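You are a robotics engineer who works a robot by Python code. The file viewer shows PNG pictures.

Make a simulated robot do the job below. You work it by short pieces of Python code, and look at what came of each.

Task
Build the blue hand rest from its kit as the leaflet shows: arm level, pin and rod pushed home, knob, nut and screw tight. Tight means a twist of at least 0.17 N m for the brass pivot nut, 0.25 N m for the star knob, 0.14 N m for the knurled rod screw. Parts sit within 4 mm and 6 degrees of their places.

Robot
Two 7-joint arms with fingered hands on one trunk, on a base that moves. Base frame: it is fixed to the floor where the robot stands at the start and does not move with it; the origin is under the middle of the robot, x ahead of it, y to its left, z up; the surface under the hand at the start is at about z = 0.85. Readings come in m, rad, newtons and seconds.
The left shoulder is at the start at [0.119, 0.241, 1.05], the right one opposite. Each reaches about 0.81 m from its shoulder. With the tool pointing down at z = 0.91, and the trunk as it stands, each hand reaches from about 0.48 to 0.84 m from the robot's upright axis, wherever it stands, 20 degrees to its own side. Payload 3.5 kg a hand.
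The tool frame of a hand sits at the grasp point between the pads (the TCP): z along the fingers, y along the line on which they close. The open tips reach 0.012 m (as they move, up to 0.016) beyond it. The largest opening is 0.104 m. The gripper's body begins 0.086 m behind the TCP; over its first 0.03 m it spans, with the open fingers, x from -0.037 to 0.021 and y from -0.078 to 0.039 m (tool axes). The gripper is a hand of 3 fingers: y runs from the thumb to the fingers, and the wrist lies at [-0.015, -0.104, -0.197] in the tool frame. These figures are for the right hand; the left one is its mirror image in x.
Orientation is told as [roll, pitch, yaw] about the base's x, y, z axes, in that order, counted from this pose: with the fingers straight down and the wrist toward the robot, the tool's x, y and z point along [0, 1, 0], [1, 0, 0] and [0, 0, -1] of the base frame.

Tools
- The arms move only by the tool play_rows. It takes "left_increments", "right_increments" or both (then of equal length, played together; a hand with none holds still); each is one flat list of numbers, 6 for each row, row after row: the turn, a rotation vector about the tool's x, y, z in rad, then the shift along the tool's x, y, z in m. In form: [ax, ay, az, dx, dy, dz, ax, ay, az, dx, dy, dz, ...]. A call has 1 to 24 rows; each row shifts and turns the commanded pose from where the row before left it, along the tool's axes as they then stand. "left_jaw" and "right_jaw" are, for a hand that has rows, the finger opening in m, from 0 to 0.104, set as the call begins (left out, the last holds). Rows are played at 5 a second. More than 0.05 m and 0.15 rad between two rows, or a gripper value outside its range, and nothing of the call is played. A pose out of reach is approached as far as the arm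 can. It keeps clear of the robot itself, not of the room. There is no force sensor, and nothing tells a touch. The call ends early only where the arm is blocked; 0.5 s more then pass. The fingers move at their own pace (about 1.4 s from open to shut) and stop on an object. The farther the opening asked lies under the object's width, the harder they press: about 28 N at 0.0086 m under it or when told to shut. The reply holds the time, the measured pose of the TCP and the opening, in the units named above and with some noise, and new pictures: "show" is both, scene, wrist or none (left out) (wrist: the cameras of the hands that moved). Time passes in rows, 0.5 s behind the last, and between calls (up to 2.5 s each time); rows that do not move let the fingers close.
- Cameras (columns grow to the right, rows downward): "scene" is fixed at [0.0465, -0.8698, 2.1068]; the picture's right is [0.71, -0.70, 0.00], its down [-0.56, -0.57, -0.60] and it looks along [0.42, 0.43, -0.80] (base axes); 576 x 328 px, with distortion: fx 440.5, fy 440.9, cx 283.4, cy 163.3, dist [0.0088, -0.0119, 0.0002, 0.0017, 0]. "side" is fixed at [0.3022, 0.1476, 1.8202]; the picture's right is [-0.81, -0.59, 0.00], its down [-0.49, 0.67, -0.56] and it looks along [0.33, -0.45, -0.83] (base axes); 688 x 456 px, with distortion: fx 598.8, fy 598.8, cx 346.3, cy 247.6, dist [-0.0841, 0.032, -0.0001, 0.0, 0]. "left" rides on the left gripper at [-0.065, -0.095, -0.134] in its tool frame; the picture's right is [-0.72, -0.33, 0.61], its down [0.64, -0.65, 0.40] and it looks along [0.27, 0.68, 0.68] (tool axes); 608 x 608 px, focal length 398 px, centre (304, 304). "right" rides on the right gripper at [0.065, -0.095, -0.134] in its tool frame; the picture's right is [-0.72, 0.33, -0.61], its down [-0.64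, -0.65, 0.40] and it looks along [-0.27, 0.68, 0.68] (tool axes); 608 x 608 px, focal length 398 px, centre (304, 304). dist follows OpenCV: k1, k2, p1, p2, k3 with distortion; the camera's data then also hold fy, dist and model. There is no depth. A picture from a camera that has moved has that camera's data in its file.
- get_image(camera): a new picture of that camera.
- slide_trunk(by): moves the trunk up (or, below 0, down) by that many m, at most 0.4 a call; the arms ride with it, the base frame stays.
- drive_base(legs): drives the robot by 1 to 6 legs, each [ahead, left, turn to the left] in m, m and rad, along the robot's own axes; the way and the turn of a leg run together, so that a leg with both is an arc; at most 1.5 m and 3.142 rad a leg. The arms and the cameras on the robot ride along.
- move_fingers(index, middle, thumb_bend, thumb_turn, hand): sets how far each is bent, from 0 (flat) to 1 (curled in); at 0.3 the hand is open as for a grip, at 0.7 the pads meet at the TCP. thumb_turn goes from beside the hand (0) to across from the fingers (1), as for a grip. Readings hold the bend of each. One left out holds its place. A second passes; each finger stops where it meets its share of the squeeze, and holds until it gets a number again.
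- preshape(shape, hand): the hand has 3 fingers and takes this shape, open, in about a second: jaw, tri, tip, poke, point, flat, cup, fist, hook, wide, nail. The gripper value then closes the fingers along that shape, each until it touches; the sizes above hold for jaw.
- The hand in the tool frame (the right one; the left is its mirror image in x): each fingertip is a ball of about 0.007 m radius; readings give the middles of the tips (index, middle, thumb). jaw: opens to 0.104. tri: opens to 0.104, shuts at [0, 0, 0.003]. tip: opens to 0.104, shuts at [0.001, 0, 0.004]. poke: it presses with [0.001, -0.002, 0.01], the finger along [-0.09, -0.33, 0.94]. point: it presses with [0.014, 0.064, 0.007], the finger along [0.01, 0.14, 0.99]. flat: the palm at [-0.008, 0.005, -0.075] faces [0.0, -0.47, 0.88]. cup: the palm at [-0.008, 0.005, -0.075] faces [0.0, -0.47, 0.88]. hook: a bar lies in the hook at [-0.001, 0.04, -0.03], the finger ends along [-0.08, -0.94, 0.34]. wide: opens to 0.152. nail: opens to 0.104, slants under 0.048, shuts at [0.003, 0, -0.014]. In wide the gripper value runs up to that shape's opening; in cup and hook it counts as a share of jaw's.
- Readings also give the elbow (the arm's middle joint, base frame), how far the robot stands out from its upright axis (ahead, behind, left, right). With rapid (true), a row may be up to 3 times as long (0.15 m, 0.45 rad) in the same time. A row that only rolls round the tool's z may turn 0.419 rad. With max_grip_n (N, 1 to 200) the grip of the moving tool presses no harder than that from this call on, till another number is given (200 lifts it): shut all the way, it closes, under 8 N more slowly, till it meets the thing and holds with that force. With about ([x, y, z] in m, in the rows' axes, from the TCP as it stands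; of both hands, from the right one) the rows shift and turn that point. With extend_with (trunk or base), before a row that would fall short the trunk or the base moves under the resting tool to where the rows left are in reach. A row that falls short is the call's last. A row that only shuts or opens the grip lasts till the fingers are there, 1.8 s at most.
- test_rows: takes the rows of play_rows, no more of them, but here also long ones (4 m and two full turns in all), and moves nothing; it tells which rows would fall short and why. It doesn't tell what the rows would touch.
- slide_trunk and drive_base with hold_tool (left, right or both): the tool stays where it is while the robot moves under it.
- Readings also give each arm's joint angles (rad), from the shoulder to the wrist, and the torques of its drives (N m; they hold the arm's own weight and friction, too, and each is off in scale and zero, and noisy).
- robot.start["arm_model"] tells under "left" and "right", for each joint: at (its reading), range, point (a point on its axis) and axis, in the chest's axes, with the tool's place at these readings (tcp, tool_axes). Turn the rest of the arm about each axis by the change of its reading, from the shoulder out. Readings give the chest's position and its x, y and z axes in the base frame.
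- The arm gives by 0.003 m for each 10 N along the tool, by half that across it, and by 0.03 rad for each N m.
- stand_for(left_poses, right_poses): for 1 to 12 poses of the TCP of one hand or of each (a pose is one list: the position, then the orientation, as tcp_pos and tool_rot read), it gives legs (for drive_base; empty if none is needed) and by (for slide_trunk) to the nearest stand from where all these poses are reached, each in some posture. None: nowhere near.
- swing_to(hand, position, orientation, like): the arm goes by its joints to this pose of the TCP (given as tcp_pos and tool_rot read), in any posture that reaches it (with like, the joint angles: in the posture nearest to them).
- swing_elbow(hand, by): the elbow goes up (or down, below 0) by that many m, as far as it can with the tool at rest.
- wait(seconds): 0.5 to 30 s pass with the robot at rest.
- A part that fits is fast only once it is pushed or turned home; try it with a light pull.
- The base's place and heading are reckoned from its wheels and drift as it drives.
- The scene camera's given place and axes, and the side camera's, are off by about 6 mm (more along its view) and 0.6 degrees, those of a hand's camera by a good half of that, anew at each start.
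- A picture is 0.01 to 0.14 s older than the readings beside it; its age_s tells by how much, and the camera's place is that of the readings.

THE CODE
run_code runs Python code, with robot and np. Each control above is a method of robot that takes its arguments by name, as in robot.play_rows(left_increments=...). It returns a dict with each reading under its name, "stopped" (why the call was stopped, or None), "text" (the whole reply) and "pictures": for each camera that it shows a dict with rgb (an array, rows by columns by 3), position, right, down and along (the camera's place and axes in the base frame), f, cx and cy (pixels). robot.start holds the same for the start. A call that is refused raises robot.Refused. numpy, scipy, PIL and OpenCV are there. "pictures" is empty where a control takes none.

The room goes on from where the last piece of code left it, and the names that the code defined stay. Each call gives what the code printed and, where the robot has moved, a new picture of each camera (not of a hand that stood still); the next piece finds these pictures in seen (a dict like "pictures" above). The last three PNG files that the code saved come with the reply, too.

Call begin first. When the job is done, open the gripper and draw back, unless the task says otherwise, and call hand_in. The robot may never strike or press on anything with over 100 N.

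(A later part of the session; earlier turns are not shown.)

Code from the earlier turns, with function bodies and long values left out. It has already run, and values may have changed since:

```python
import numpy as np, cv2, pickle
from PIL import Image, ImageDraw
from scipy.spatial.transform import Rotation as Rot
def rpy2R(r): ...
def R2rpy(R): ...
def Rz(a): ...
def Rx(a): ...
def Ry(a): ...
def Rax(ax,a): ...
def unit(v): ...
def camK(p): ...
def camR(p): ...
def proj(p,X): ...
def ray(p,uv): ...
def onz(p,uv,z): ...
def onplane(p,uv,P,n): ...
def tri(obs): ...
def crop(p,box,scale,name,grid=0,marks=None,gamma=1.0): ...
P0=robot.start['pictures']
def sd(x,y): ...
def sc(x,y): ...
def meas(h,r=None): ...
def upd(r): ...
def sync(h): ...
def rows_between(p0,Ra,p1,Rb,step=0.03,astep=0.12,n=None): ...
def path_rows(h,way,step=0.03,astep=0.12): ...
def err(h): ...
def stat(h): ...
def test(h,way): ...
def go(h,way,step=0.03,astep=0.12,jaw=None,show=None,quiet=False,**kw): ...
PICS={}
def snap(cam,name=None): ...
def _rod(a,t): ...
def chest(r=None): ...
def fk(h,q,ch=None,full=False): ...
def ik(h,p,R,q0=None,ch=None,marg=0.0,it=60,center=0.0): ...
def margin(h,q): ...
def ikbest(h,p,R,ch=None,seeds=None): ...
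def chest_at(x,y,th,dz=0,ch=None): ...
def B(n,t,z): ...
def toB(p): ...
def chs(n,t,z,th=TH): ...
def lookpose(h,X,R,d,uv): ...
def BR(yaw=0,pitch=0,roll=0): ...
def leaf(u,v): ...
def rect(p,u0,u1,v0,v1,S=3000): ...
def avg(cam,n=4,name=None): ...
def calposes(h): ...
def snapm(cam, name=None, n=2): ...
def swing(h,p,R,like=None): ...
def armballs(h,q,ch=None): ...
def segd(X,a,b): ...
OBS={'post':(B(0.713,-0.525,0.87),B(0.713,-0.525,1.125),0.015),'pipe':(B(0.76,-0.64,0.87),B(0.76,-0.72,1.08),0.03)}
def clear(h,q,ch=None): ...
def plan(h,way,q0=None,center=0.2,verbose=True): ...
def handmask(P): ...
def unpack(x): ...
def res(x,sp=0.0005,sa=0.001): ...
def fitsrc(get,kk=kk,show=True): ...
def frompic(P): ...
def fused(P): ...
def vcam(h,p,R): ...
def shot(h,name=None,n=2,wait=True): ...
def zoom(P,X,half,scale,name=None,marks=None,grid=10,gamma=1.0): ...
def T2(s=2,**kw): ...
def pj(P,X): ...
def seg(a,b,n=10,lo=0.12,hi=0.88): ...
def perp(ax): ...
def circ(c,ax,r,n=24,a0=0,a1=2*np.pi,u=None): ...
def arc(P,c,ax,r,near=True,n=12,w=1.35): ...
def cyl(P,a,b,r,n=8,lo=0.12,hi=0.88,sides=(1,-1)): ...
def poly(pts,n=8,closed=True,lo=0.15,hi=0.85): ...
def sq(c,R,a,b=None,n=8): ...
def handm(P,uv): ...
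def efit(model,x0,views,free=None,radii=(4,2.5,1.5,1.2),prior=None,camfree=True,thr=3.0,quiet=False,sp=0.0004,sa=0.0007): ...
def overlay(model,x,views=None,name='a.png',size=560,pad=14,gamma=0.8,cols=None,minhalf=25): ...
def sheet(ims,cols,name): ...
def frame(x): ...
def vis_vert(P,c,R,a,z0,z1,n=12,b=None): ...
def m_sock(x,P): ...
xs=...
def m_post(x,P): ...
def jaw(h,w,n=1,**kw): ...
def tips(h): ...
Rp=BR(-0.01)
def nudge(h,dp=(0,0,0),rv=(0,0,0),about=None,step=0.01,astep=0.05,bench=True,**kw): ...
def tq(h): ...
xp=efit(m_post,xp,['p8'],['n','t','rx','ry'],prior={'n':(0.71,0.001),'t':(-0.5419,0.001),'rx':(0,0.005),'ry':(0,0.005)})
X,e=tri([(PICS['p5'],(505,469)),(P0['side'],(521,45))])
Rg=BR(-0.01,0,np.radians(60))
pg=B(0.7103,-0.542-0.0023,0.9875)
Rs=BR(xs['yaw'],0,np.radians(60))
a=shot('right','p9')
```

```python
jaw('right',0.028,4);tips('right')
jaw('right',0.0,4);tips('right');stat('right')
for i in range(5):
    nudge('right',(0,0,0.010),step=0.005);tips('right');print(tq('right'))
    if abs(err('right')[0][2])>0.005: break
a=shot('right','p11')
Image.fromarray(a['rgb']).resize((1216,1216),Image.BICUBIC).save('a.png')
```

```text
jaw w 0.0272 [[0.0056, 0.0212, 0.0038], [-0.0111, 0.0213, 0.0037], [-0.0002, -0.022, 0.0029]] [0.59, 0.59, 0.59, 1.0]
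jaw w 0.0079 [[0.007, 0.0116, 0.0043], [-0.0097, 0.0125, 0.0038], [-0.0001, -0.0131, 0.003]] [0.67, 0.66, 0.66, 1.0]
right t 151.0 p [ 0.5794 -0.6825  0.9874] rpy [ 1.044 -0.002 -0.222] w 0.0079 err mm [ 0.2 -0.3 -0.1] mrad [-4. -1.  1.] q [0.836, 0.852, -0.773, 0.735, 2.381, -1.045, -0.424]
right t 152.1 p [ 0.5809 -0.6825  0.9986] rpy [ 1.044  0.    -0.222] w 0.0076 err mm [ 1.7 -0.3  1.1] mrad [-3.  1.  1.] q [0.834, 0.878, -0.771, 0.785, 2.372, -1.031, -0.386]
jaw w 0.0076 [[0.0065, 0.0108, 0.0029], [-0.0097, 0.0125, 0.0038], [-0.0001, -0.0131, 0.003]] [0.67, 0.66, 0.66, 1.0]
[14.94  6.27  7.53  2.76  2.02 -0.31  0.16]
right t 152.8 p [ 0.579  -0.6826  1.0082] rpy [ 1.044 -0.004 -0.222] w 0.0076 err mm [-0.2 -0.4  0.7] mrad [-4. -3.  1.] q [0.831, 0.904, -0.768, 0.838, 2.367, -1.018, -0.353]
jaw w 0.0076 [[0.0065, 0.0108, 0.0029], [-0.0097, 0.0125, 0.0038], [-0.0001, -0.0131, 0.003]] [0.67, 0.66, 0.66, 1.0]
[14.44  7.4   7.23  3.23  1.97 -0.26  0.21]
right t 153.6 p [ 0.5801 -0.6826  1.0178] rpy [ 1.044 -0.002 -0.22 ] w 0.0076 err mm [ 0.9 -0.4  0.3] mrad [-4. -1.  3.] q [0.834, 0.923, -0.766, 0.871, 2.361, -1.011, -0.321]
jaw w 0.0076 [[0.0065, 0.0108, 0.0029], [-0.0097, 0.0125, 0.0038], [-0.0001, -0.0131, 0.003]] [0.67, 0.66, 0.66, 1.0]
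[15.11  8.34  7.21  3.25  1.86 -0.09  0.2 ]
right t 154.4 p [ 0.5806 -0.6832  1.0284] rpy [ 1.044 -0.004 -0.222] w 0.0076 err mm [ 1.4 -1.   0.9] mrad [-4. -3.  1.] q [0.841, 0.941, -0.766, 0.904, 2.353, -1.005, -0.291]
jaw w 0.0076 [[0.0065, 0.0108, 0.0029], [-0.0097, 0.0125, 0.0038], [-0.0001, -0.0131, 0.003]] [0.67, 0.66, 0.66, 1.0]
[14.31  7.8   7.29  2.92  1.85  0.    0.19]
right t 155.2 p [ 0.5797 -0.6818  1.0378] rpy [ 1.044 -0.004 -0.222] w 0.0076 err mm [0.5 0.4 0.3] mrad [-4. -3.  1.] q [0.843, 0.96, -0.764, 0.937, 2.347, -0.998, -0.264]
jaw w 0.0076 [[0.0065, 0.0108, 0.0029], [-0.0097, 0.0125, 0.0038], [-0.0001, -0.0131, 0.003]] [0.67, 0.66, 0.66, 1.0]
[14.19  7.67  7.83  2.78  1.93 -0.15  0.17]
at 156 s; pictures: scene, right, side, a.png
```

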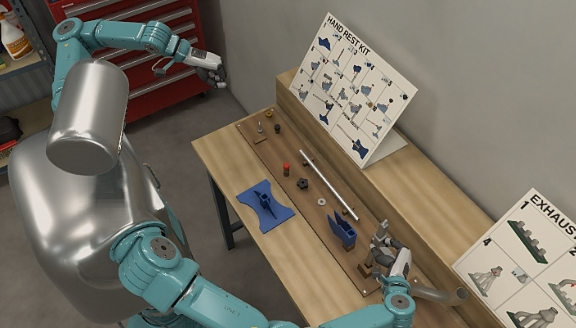

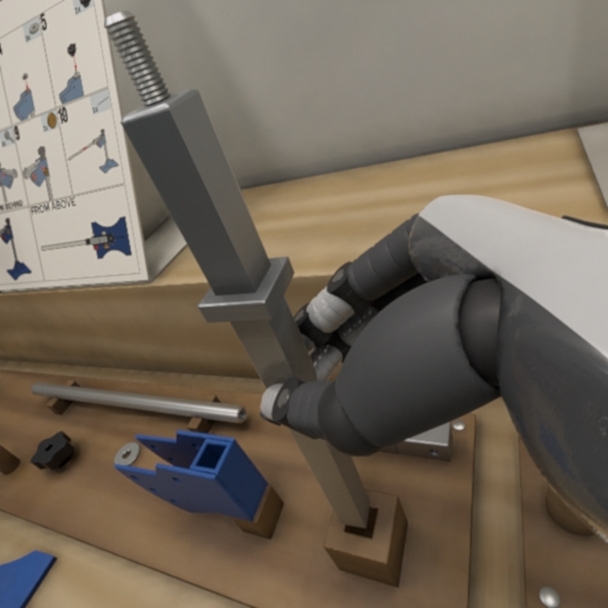

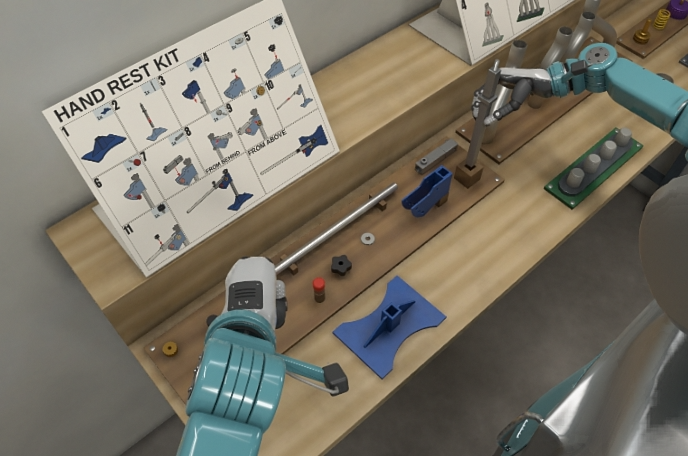

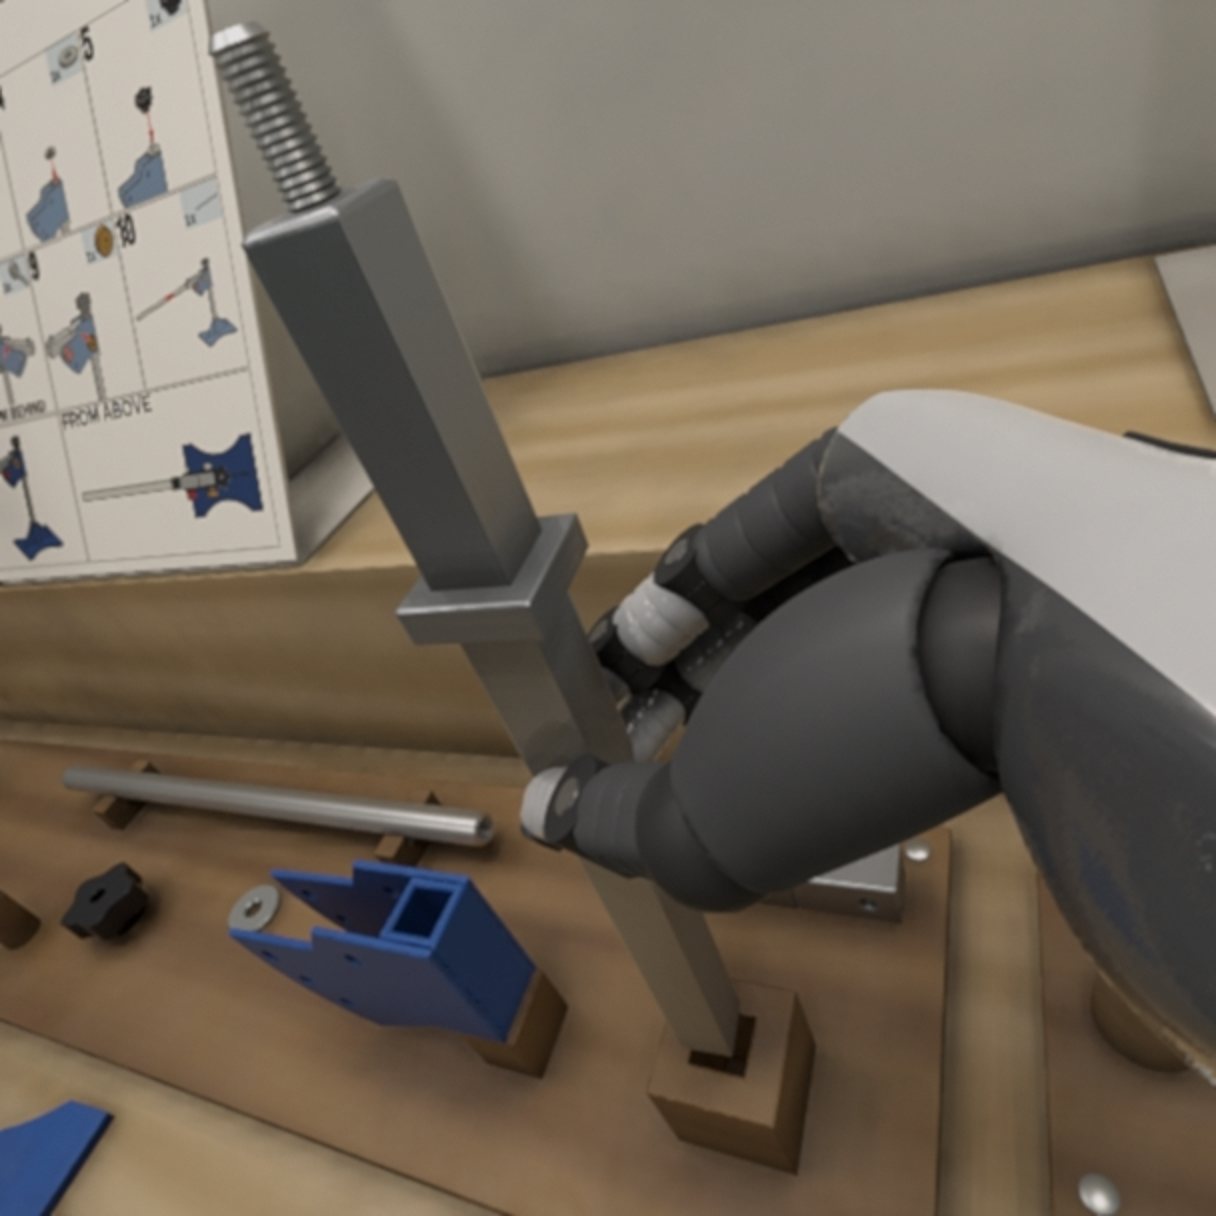

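```python
def place(h,name,X,R,d,uv=None):
    uv=uv or ((420,220) if h=='left' else (188,220));return (lookpose(h,X,R,d,uv),R)
wl=place('left','',B(0.576,-0.182,0.93),BR(-0.8,-0.3),0.27)
plan('left',[wl])
go('right',[(pg+[0,0,0.085],Rg),(B(0.58,-0.5,1.075),Rg),(B(0.576,-0.1844,1.07),Rs)],step=0.025)
go('left',[(wl[0]+[0,0,0.08],wl[1]),wl],step=0.035)
a=shot('right','i1r');b=shot('left','i1l');tips('right')
Image.fromarray(a['rgb']).resize((1216,1216),Image.BICUBIC).save('a.png')
Image.fromarray(b['rgb']).resize((1216,1216),Image.BICUBIC).save('b.png')
```

```text
plan [ 0.559 -0.048  0.964] clear 0.123 palm-bench margin 0.14 err 0.0000 [ 0.71  1.02 -1.17  2.18  0.54 -0.61  0.52]
right t 160.6 p [ 0.5231 -0.3026  1.0691] rpy [ 1.048  0.001 -0.174] w 0.0071 err mm [-0.9 -0.6 -0.9] mrad [ 1.  1. -2.] q [0.592, 0.73, -0.888, 2.169, 0.623, -0.693, 1.52]
left t 162.9 p [ 0.5362 -0.1658  0.9645] rpy [-0.002 -0.299 -1.013] w 0.096 err mm [-0.5 -0.8  0.3] mrad [-0.  2. -1.] q [0.916, 1.049, -1.405, 2.185, 0.452, -0.557, 0.705]
jaw w 0.0075 [[0.0065, 0.0108, 0.0029], [-0.0106, 0.012, 0.0035], [-0.0013, -0.013, 0.0027]] [0.67, 0.67, 0.66, 1.0]
at 164 s; pictures: scene, right, left, side, a.png, b.png
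```

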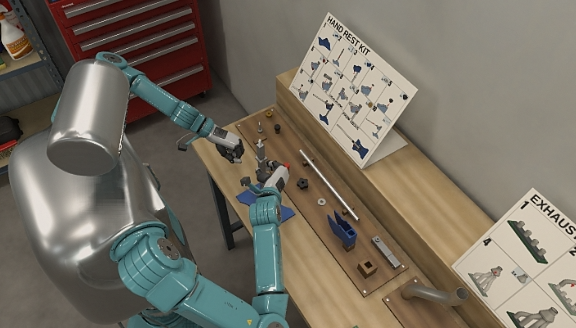

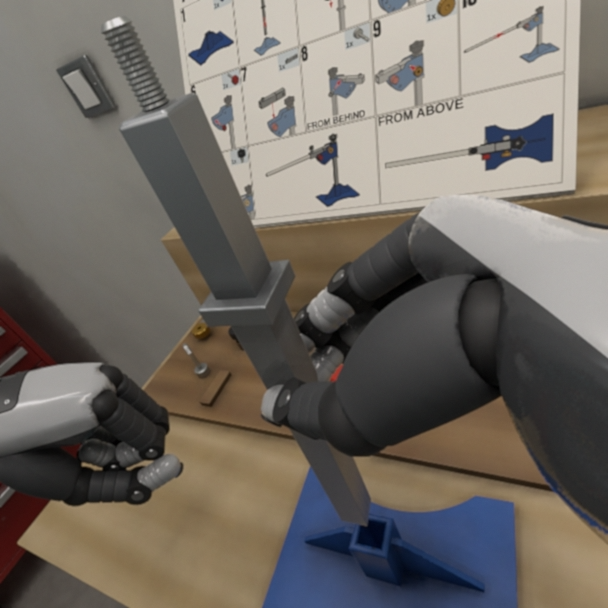

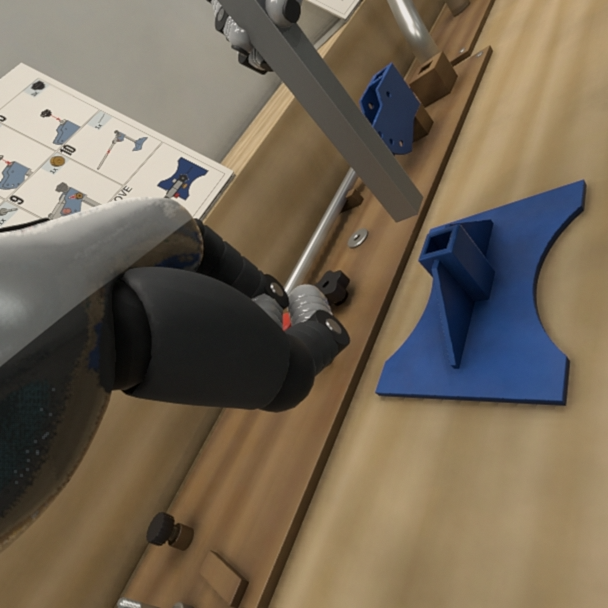

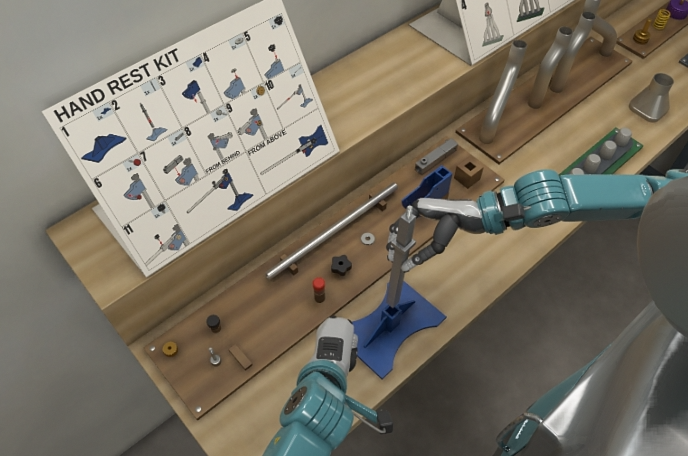

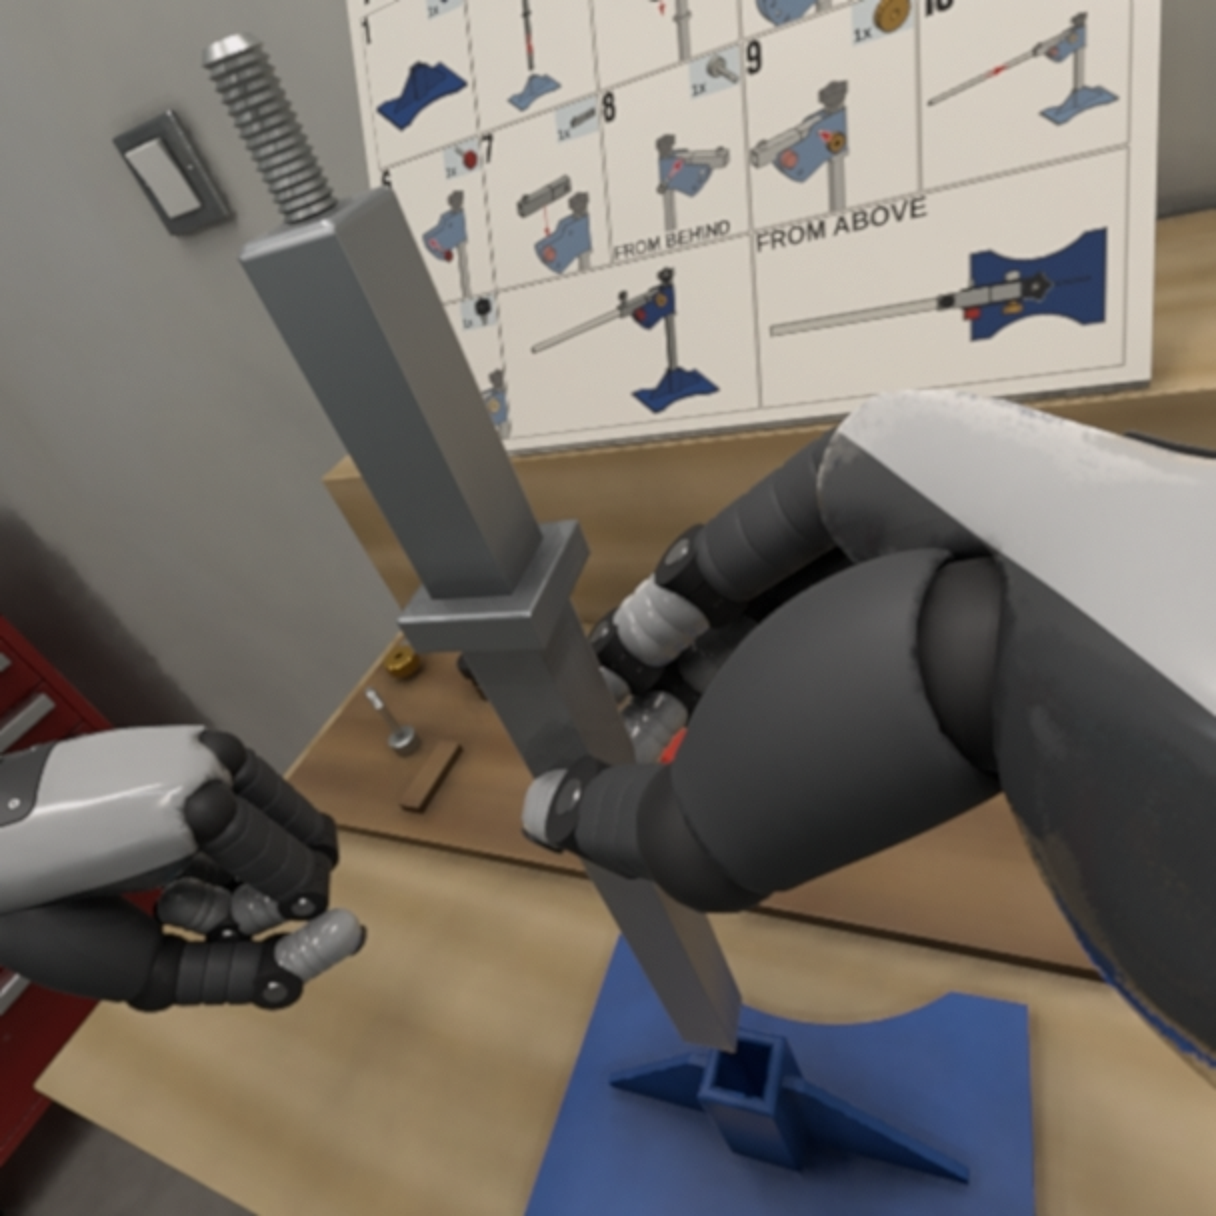

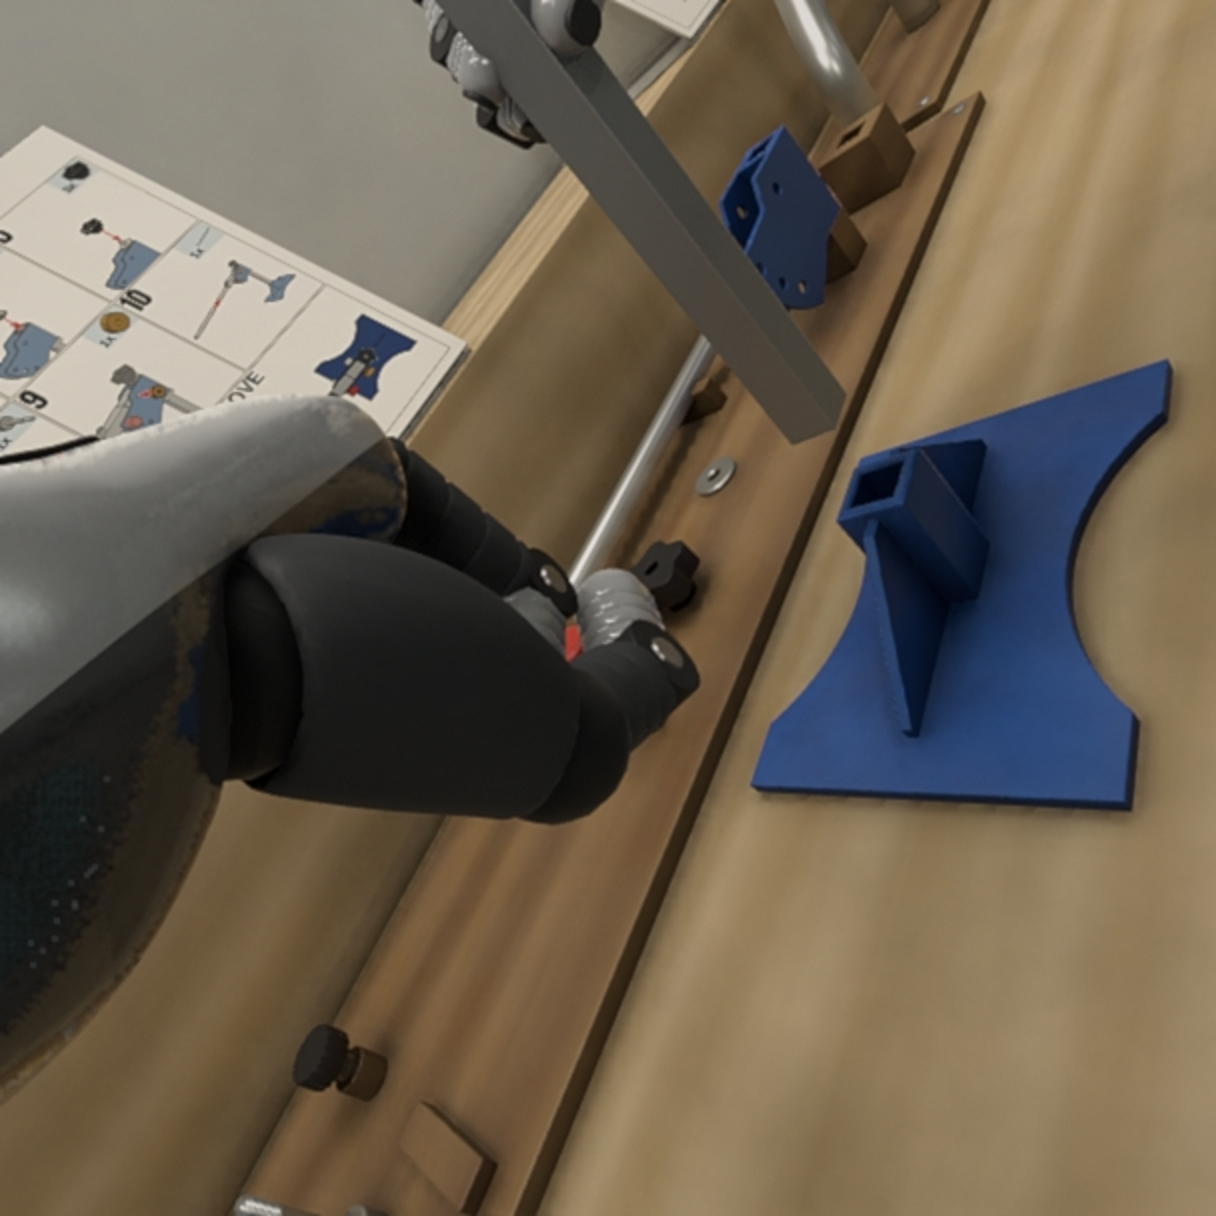

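```python
def vis_rim(P,c,R,a,z,n=6,b=None):
    b=a if b is None else b
    d=R.T@(P['position']-c);out=[]
    if abs(d[0])>a: s=np.sign(d[0]);out.append(seg(c+R@[s*a,b,z],c+R@[s*a,-b,z],n))
    if abs(d[1])>b: s=np.sign(d[1]);out.append(seg(c+R@[a,s*b,z],c+R@[-a,s*b,z],n))
    return out
def sub(x,pre): return {k[len(pre):]:v for k,v in x.items() if k.startswith(pre)}
def m_ins(x,P):
    c,R=frame(x);L=x['L']
    E=vis_vert(P,c,R,0.00785,0.003,0.06,14)+vis_rim(P,c,R,0.00785,0)
    if P['cam']=='right': E+=vis_vert(P,c,R,0.0078,L-0.05,L-0.004,12)+vis_rim(P,c,R,0.0129,L-0.066)+vis_vert(P,c,R,0.00785,0.135,0.152,5)
    else: E+=vis_vert(P,c,R,0.00785,0.06,0.11,10)
    s=sub(x,'s_');c,R=frame(s)
    E+=sq(c,R,0.0123)+sq(c,R,0.0080)+vis_vert(P,c,R,0.0123,-0.05,-0.004,8)
    return E
xi=dict(n=0.576,t=-0.182,z=0.947,yaw=0.04,rx=0,ry=0,L=0.2345,s_n=xs['n'],s_t=xs['t'],s_z=xs['z'],s_yaw=xs['yaw'])
X,e=tri([(PICS['i1r'],(734/2,1052/2)),(PICS['i1l'],(846/2,395/2))]);print(toB(X),e)
xi.update(n=toB(X)[0]+0.0075,t=toB(X)[1]+0.008,z=toB(X)[2])
SP={'s_n':(xs['n'],0.0004),'s_t':(xs['t'],0.0004),'s_z':(xs['z'],0.0006),'s_yaw':(xs['yaw'],0.001)}
xi=efit(m_ins,xi,['i1r','i1l'],prior=SP,radii=(6,4,2.5,1.5,1.2))
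overlay(m_ins,xi,size=900)
```

```text
[ 0.5692 -0.1898  0.9404] [0.0002 0.0002]
fit n=0.5760(0.3) t=-0.1806(0.3) z=0.9416(0.3) yaw=0.0967(3.3) rx=0.0253(0.9) ry=-0.0171(1.0) L=0.2378(0.4) s_n=0.5760(0.3) s_t=-0.1824(0.3) s_z=0.9085(0.4) s_yaw=0.0410(1.0) | used [184, 160] of [205, 172] rms 0.27
at 164 s; pictures: a.png
```

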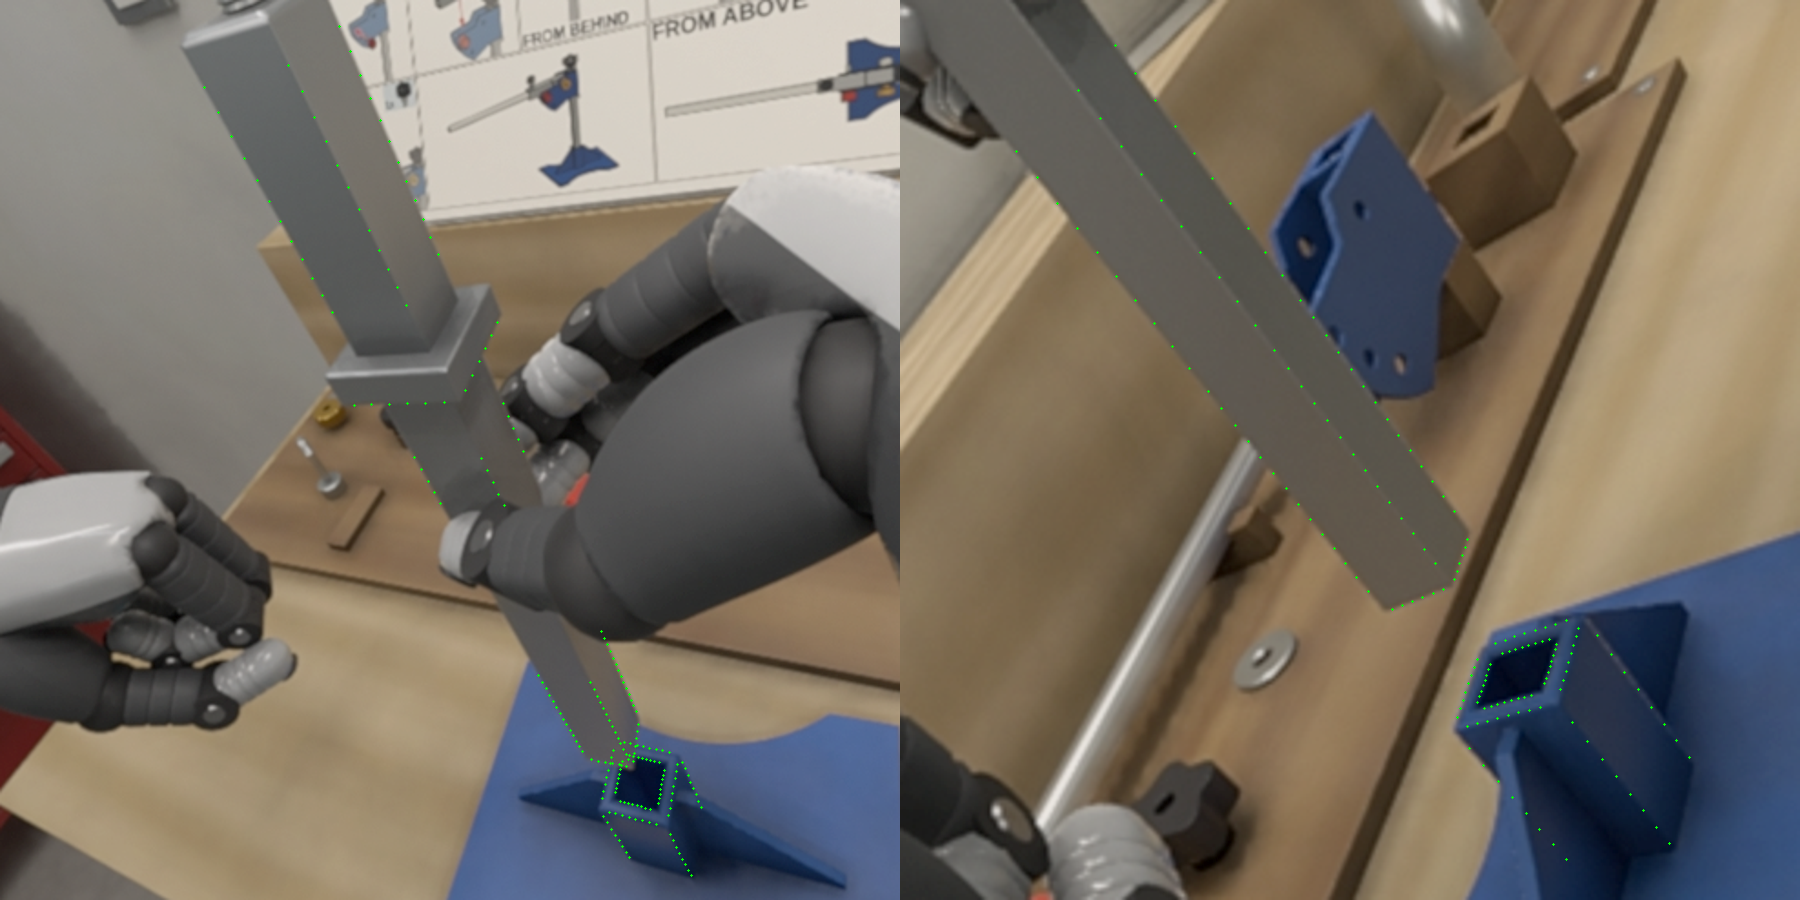

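```python
def align(h,cur,tgt,gain=1.0,rot=True,**kw):
    (c,R),(c2,R2)=cur,tgt
    rv=Rot.from_matrix(R2@R.T).as_rotvec()*(gain if rot else 0)
    kw.setdefault('step',0.008)
    return nudge(h,(c2-c)*gain,rv,about=c,bench=False,**kw)
def ins_step(dz,nm,move=True):
    global xi
    s=sub(xi,'s_');c,R=frame(s)
    if move: align('right',frame(xi),(c+[0,0,dz],R))
    a=shot('right',nm+'r');b=shot('left',nm+'l',wait=False)
    xi.update(n=s['n'],t=s['t'],z=s['z']+dz,yaw=s['yaw'],rx=0,ry=0)
    xi=efit(m_ins,xi,[a,b],[k for k in xi if k!='L'],prior=SP,radii=(3,2,1.5,1.2))
    print('offset mm',np.round([(xi[k]-xi['s_'+k])*1000 for k in('n','t','z','yaw')],2),np.round([xi['rx']*1000,xi['ry']*1000],1))
ins_step(0.015,'i2');ins_step(0.006,'i3');tips('right')
overlay(lambda x,P:[e for e in m_ins(x,P) if e[0][:,2].mean()<0.96],xi,size=800)
```

```text
right t 165.0 p [ 0.525  -0.3033  1.0522] rpy [ 1.022  0.017 -0.226] w 0.0075 err mm [-1.1 -2.4  0.2] mrad [1. 1. 2.] q [0.545, 0.691, -0.873, 2.171, 0.524, -0.754, 1.569]
fit n=0.5753(0.3) t=-0.1827(0.3) z=0.9251(0.3) yaw=0.0432(3.6) rx=0.0011(0.8) ry=0.0045(0.9) s_n=0.5759(0.3) s_t=-0.1826(0.3) s_z=0.9083(0.3) s_yaw=0.0409(1.0) | used [164, 162] of [205, 172] rms 0.27
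offset mm [-0.53 -0.14 16.84  2.26] [1.1 4.5]
right t 166.4 p [ 0.5252 -0.3015  1.0408] rpy [ 1.016  0.01  -0.228] w 0.0075 err mm [-0.9 -0.8 -0.4] mrad [-4. -0.  3.] q [0.522, 0.688, -0.88, 2.149, 0.501, -0.723, 1.553]
fit n=0.5745(0.3) t=-0.1834(0.3) z=0.9134(0.3) yaw=0.0277(3.7) rx=-0.0077(0.9) ry=0.0115(0.9) s_n=0.5757(0.3) s_t=-0.1822(0.3) s_z=0.9085(0.3) s_yaw=0.0410(1.0) | used [161, 134] of [205, 172] rms 0.25
offset mm [ -1.25  -1.17   4.91 -13.24] [-7.7 11.5]
jaw w 0.0075 [[0.0065, 0.0108, 0.0029], [-0.0106, 0.012, 0.0035], [0.0, -0.0141, 0.0033]] [0.67, 0.67, 0.66, 1.0]
at 167 s; pictures: scene, right, side, a.png
```

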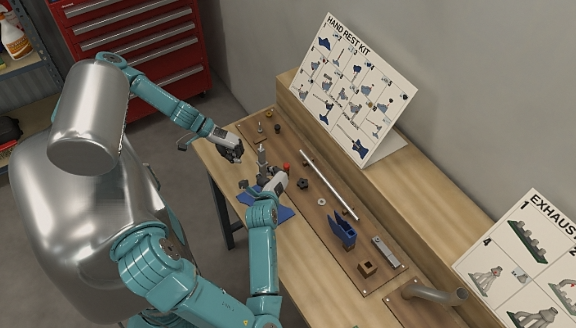

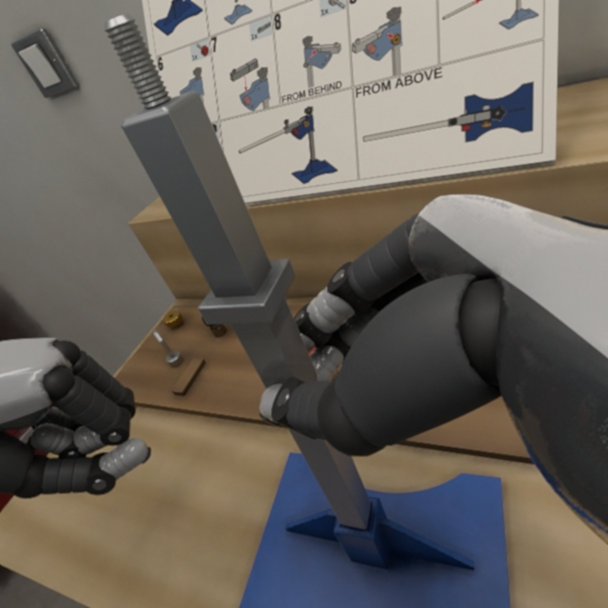

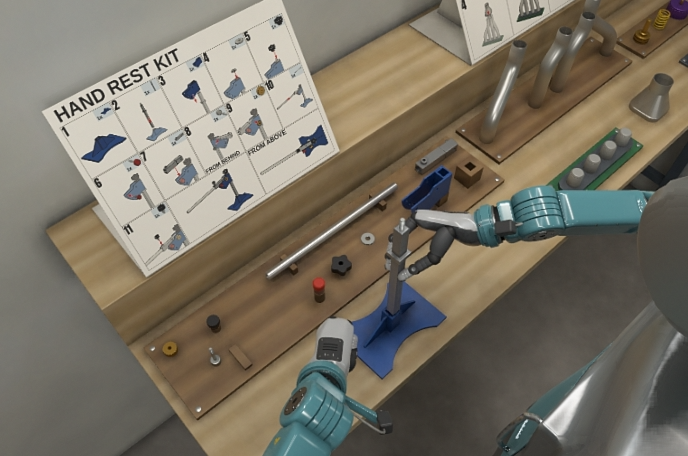

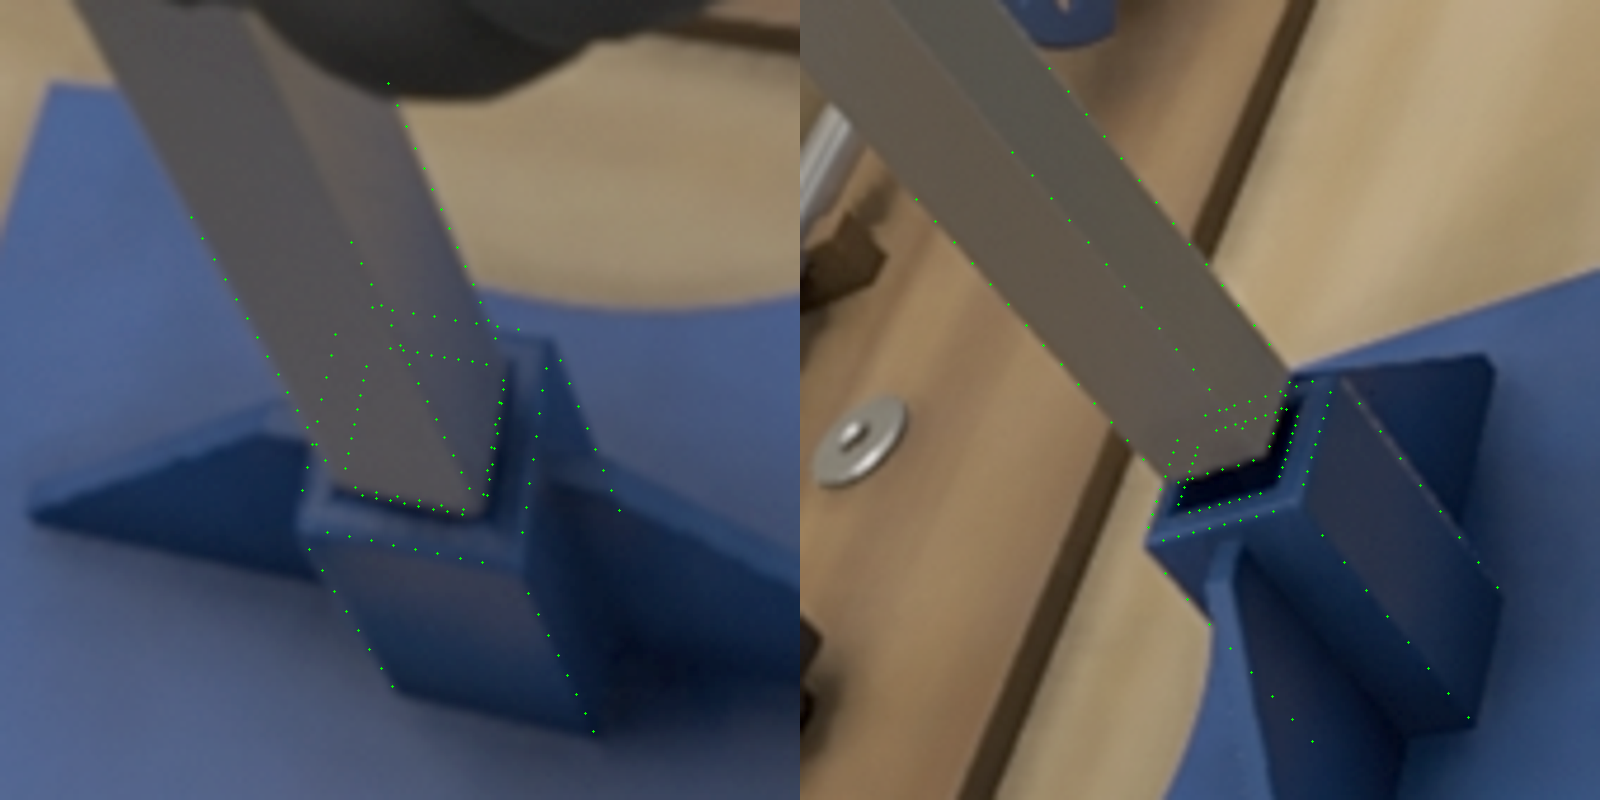

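```python
for k in range(4):
    ins_step(0.0025,'i4')
    if np.hypot(xi['n']-xi['s_n'],xi['t']-xi['s_t'])<0.00035: break
tips('right')
overlay(lambda x,P:[e for e in m_ins(x,P) if e[0][:,2].mean()<0.96],xi,size=800)
```

```text
right t 167.5 p [ 0.5246 -0.3004  1.0378] rpy [ 1.03   0.001 -0.21 ] w 0.0075 err mm [-1.4  0.1 -1. ] mrad [2. 1. 7.] q [0.52, 0.693, -0.887, 2.135, 0.518, -0.682, 1.534]
fit n=0.5752(0.3) t=-0.1812(0.3) z=0.9114(0.3) yaw=0.0430(3.6) rx=0.0045(0.8) ry=0.0038(0.9) s_n=0.5753(0.3) s_t=-0.1821(0.3) s_z=0.9084(0.3) s_yaw=0.0408(1.0) | used [157, 138] of [205, 172] rms 0.25
offset mm [-0.07  0.94  3.05  2.16] [4.5 3.8]
right t 168.5 p [ 0.5248 -0.3009  1.0375] rpy [ 1.024 -0.005 -0.215] w 0.0075 err mm [-0.7 -0.1 -0.8] mrad [-0. -1.  4.] q [0.52, 0.693, -0.887, 2.135, 0.51, -0.682, 1.532]
fit n=0.5762(0.3) t=-0.1822(0.3) z=0.9109(0.3) yaw=0.0437(3.6) rx=-0.0000(0.9) ry=-0.0030(0.9) s_n=0.5753(0.3) s_t=-0.1822(0.3) s_z=0.9085(0.3) s_yaw=0.0410(1.0) | used [157, 140] of [205, 172] rms 0.25
offset mm [ 0.88 -0.01  2.31  2.69] [-0. -3.]
right t 169.3 p [ 0.5225 -0.3019  1.0376] rpy [ 1.022 -0.004 -0.221] w 0.0075 err mm [-2.5 -1.3 -0.9] mrad [-3. -2.  1.] q [0.508, 0.689, -0.88, 2.143, 0.49, -0.695, 1.545]
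fit n=0.5753(0.3) t=-0.1825(0.3) z=0.9106(0.3) yaw=0.0345(3.7) rx=0.0005(0.9) ry=-0.0040(1.0) s_n=0.5756(0.3) s_t=-0.1823(0.3) s_z=0.9085(0.3) s_yaw=0.0410(1.0) | used [161, 139] of [205, 172] rms 0.26
offset mm [-0.27 -0.15  2.17 -6.48] [ 0.5 -4. ]
jaw w 0.0075 [[0.0065, 0.0108, 0.0029], [-0.0106, 0.012, 0.0035], [0.0, -0.0141, 0.0033]] [0.67, 0.67, 0.66, 1.0]
at 170 s; pictures: scene, side, a.png
```

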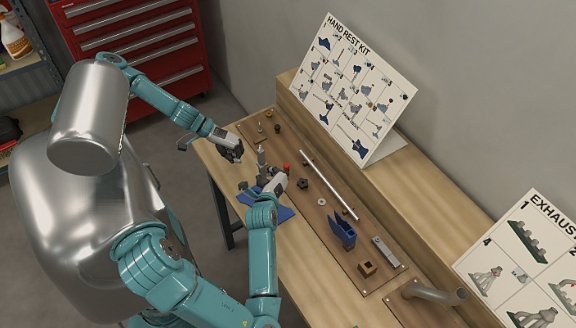

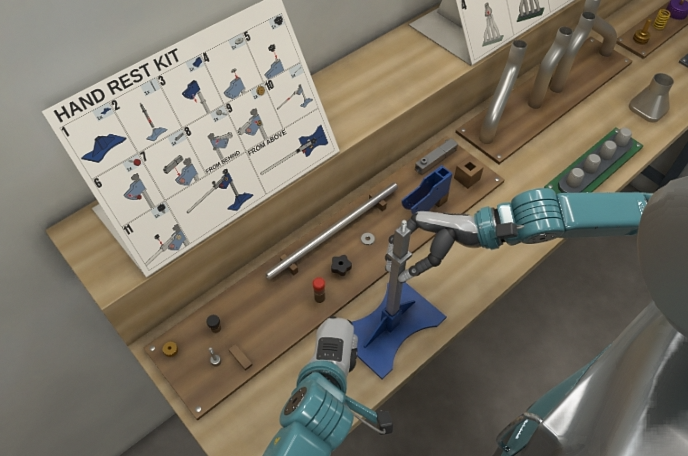

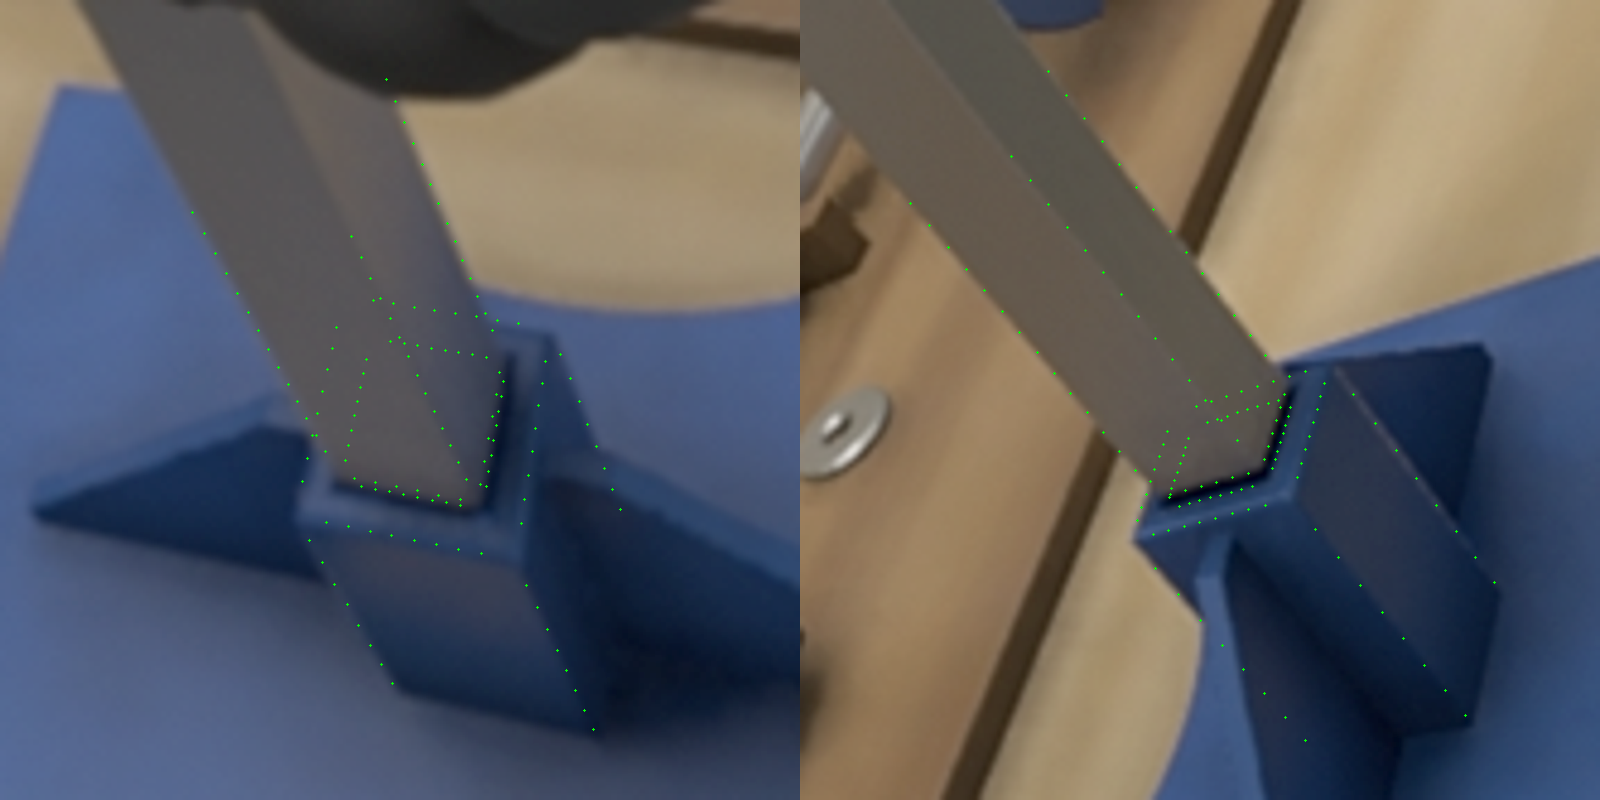

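```python
def m_ins2(x,P):
    c,R=frame(x);L=x['L'];z0=max(0.003,x['s_z']-x['z']+0.004)
    E=vis_vert(P,c,R,0.00785,z0,max(0.06,z0+0.01),14)
    if P['cam']=='right': E+=vis_vert(P,c,R,0.0078,L-0.05,L-0.004,12)+vis_rim(P,c,R,0.0129,L-0.066,10)+vis_vert(P,c,R,0.00785,0.135,0.152,5)
    else: E+=vis_vert(P,c,R,0.00785,0.06,0.11,10)
    s=sub(x,'s_');c,R=frame(s)
    E+=vis_rim(P,c,R,0.0123,0)+vis_vert(P,c,R,0.0123,-0.05,-0.004,8)
    return E
def down_post(dz,d=(0,0)):
    global xi
    nudge('right',(d[0],d[1],-dz),step=0.002)
    a=shot('right','i5r');b=shot('left','i5l',wait=False)
    xi['z']=toB(a['tool'][0])[2]-0.1275
    xi=efit(m_ins2,xi,[a,b],[k for k in xi if k!='L'],prior={k:(v[0],v[1]*3) for k,v in SP.items()},radii=(4,2,1.5,1.2),quiet=True)
    print('offset mm',np.round([(xi[k]-xi['s_'+k])*1000 for k in('n','t','z','yaw')],2),np.round([xi['rx']*1000,xi['ry']*1000],1),'tool-post %.4f'%(toB(a['tool'][0])[2]-xi['z']),'dev',(toB(a['tool'][0]-a['cmd'][0])*1000).round(1),tq('right'))
down_post(0.007)
overlay(lambda x,P:[e for e in m_ins2(x,P) if e[0][:,2].mean()<0.96],xi,size=800)
```

```text
right t 170.9 p [ 0.5236 -0.3015  1.0303] rpy [ 1.024 -0.006 -0.223] w 0.0075 err mm [-1.4 -0.9 -1.2] mrad [-1. -5. -1.] q [0.494, 0.688, -0.883, 2.131, 0.483, -0.674, 1.536]
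offset mm [ 0.16 -0.   -4.69 -7.69] [  5.8 -10.1] tool-post 0.1273 dev [-0.4 -1.5 -0.4] [11.07  1.08  7.27  6.   -0.22  1.77  0.2 ]
at 171 s; pictures: scene, right, side, a.png
```

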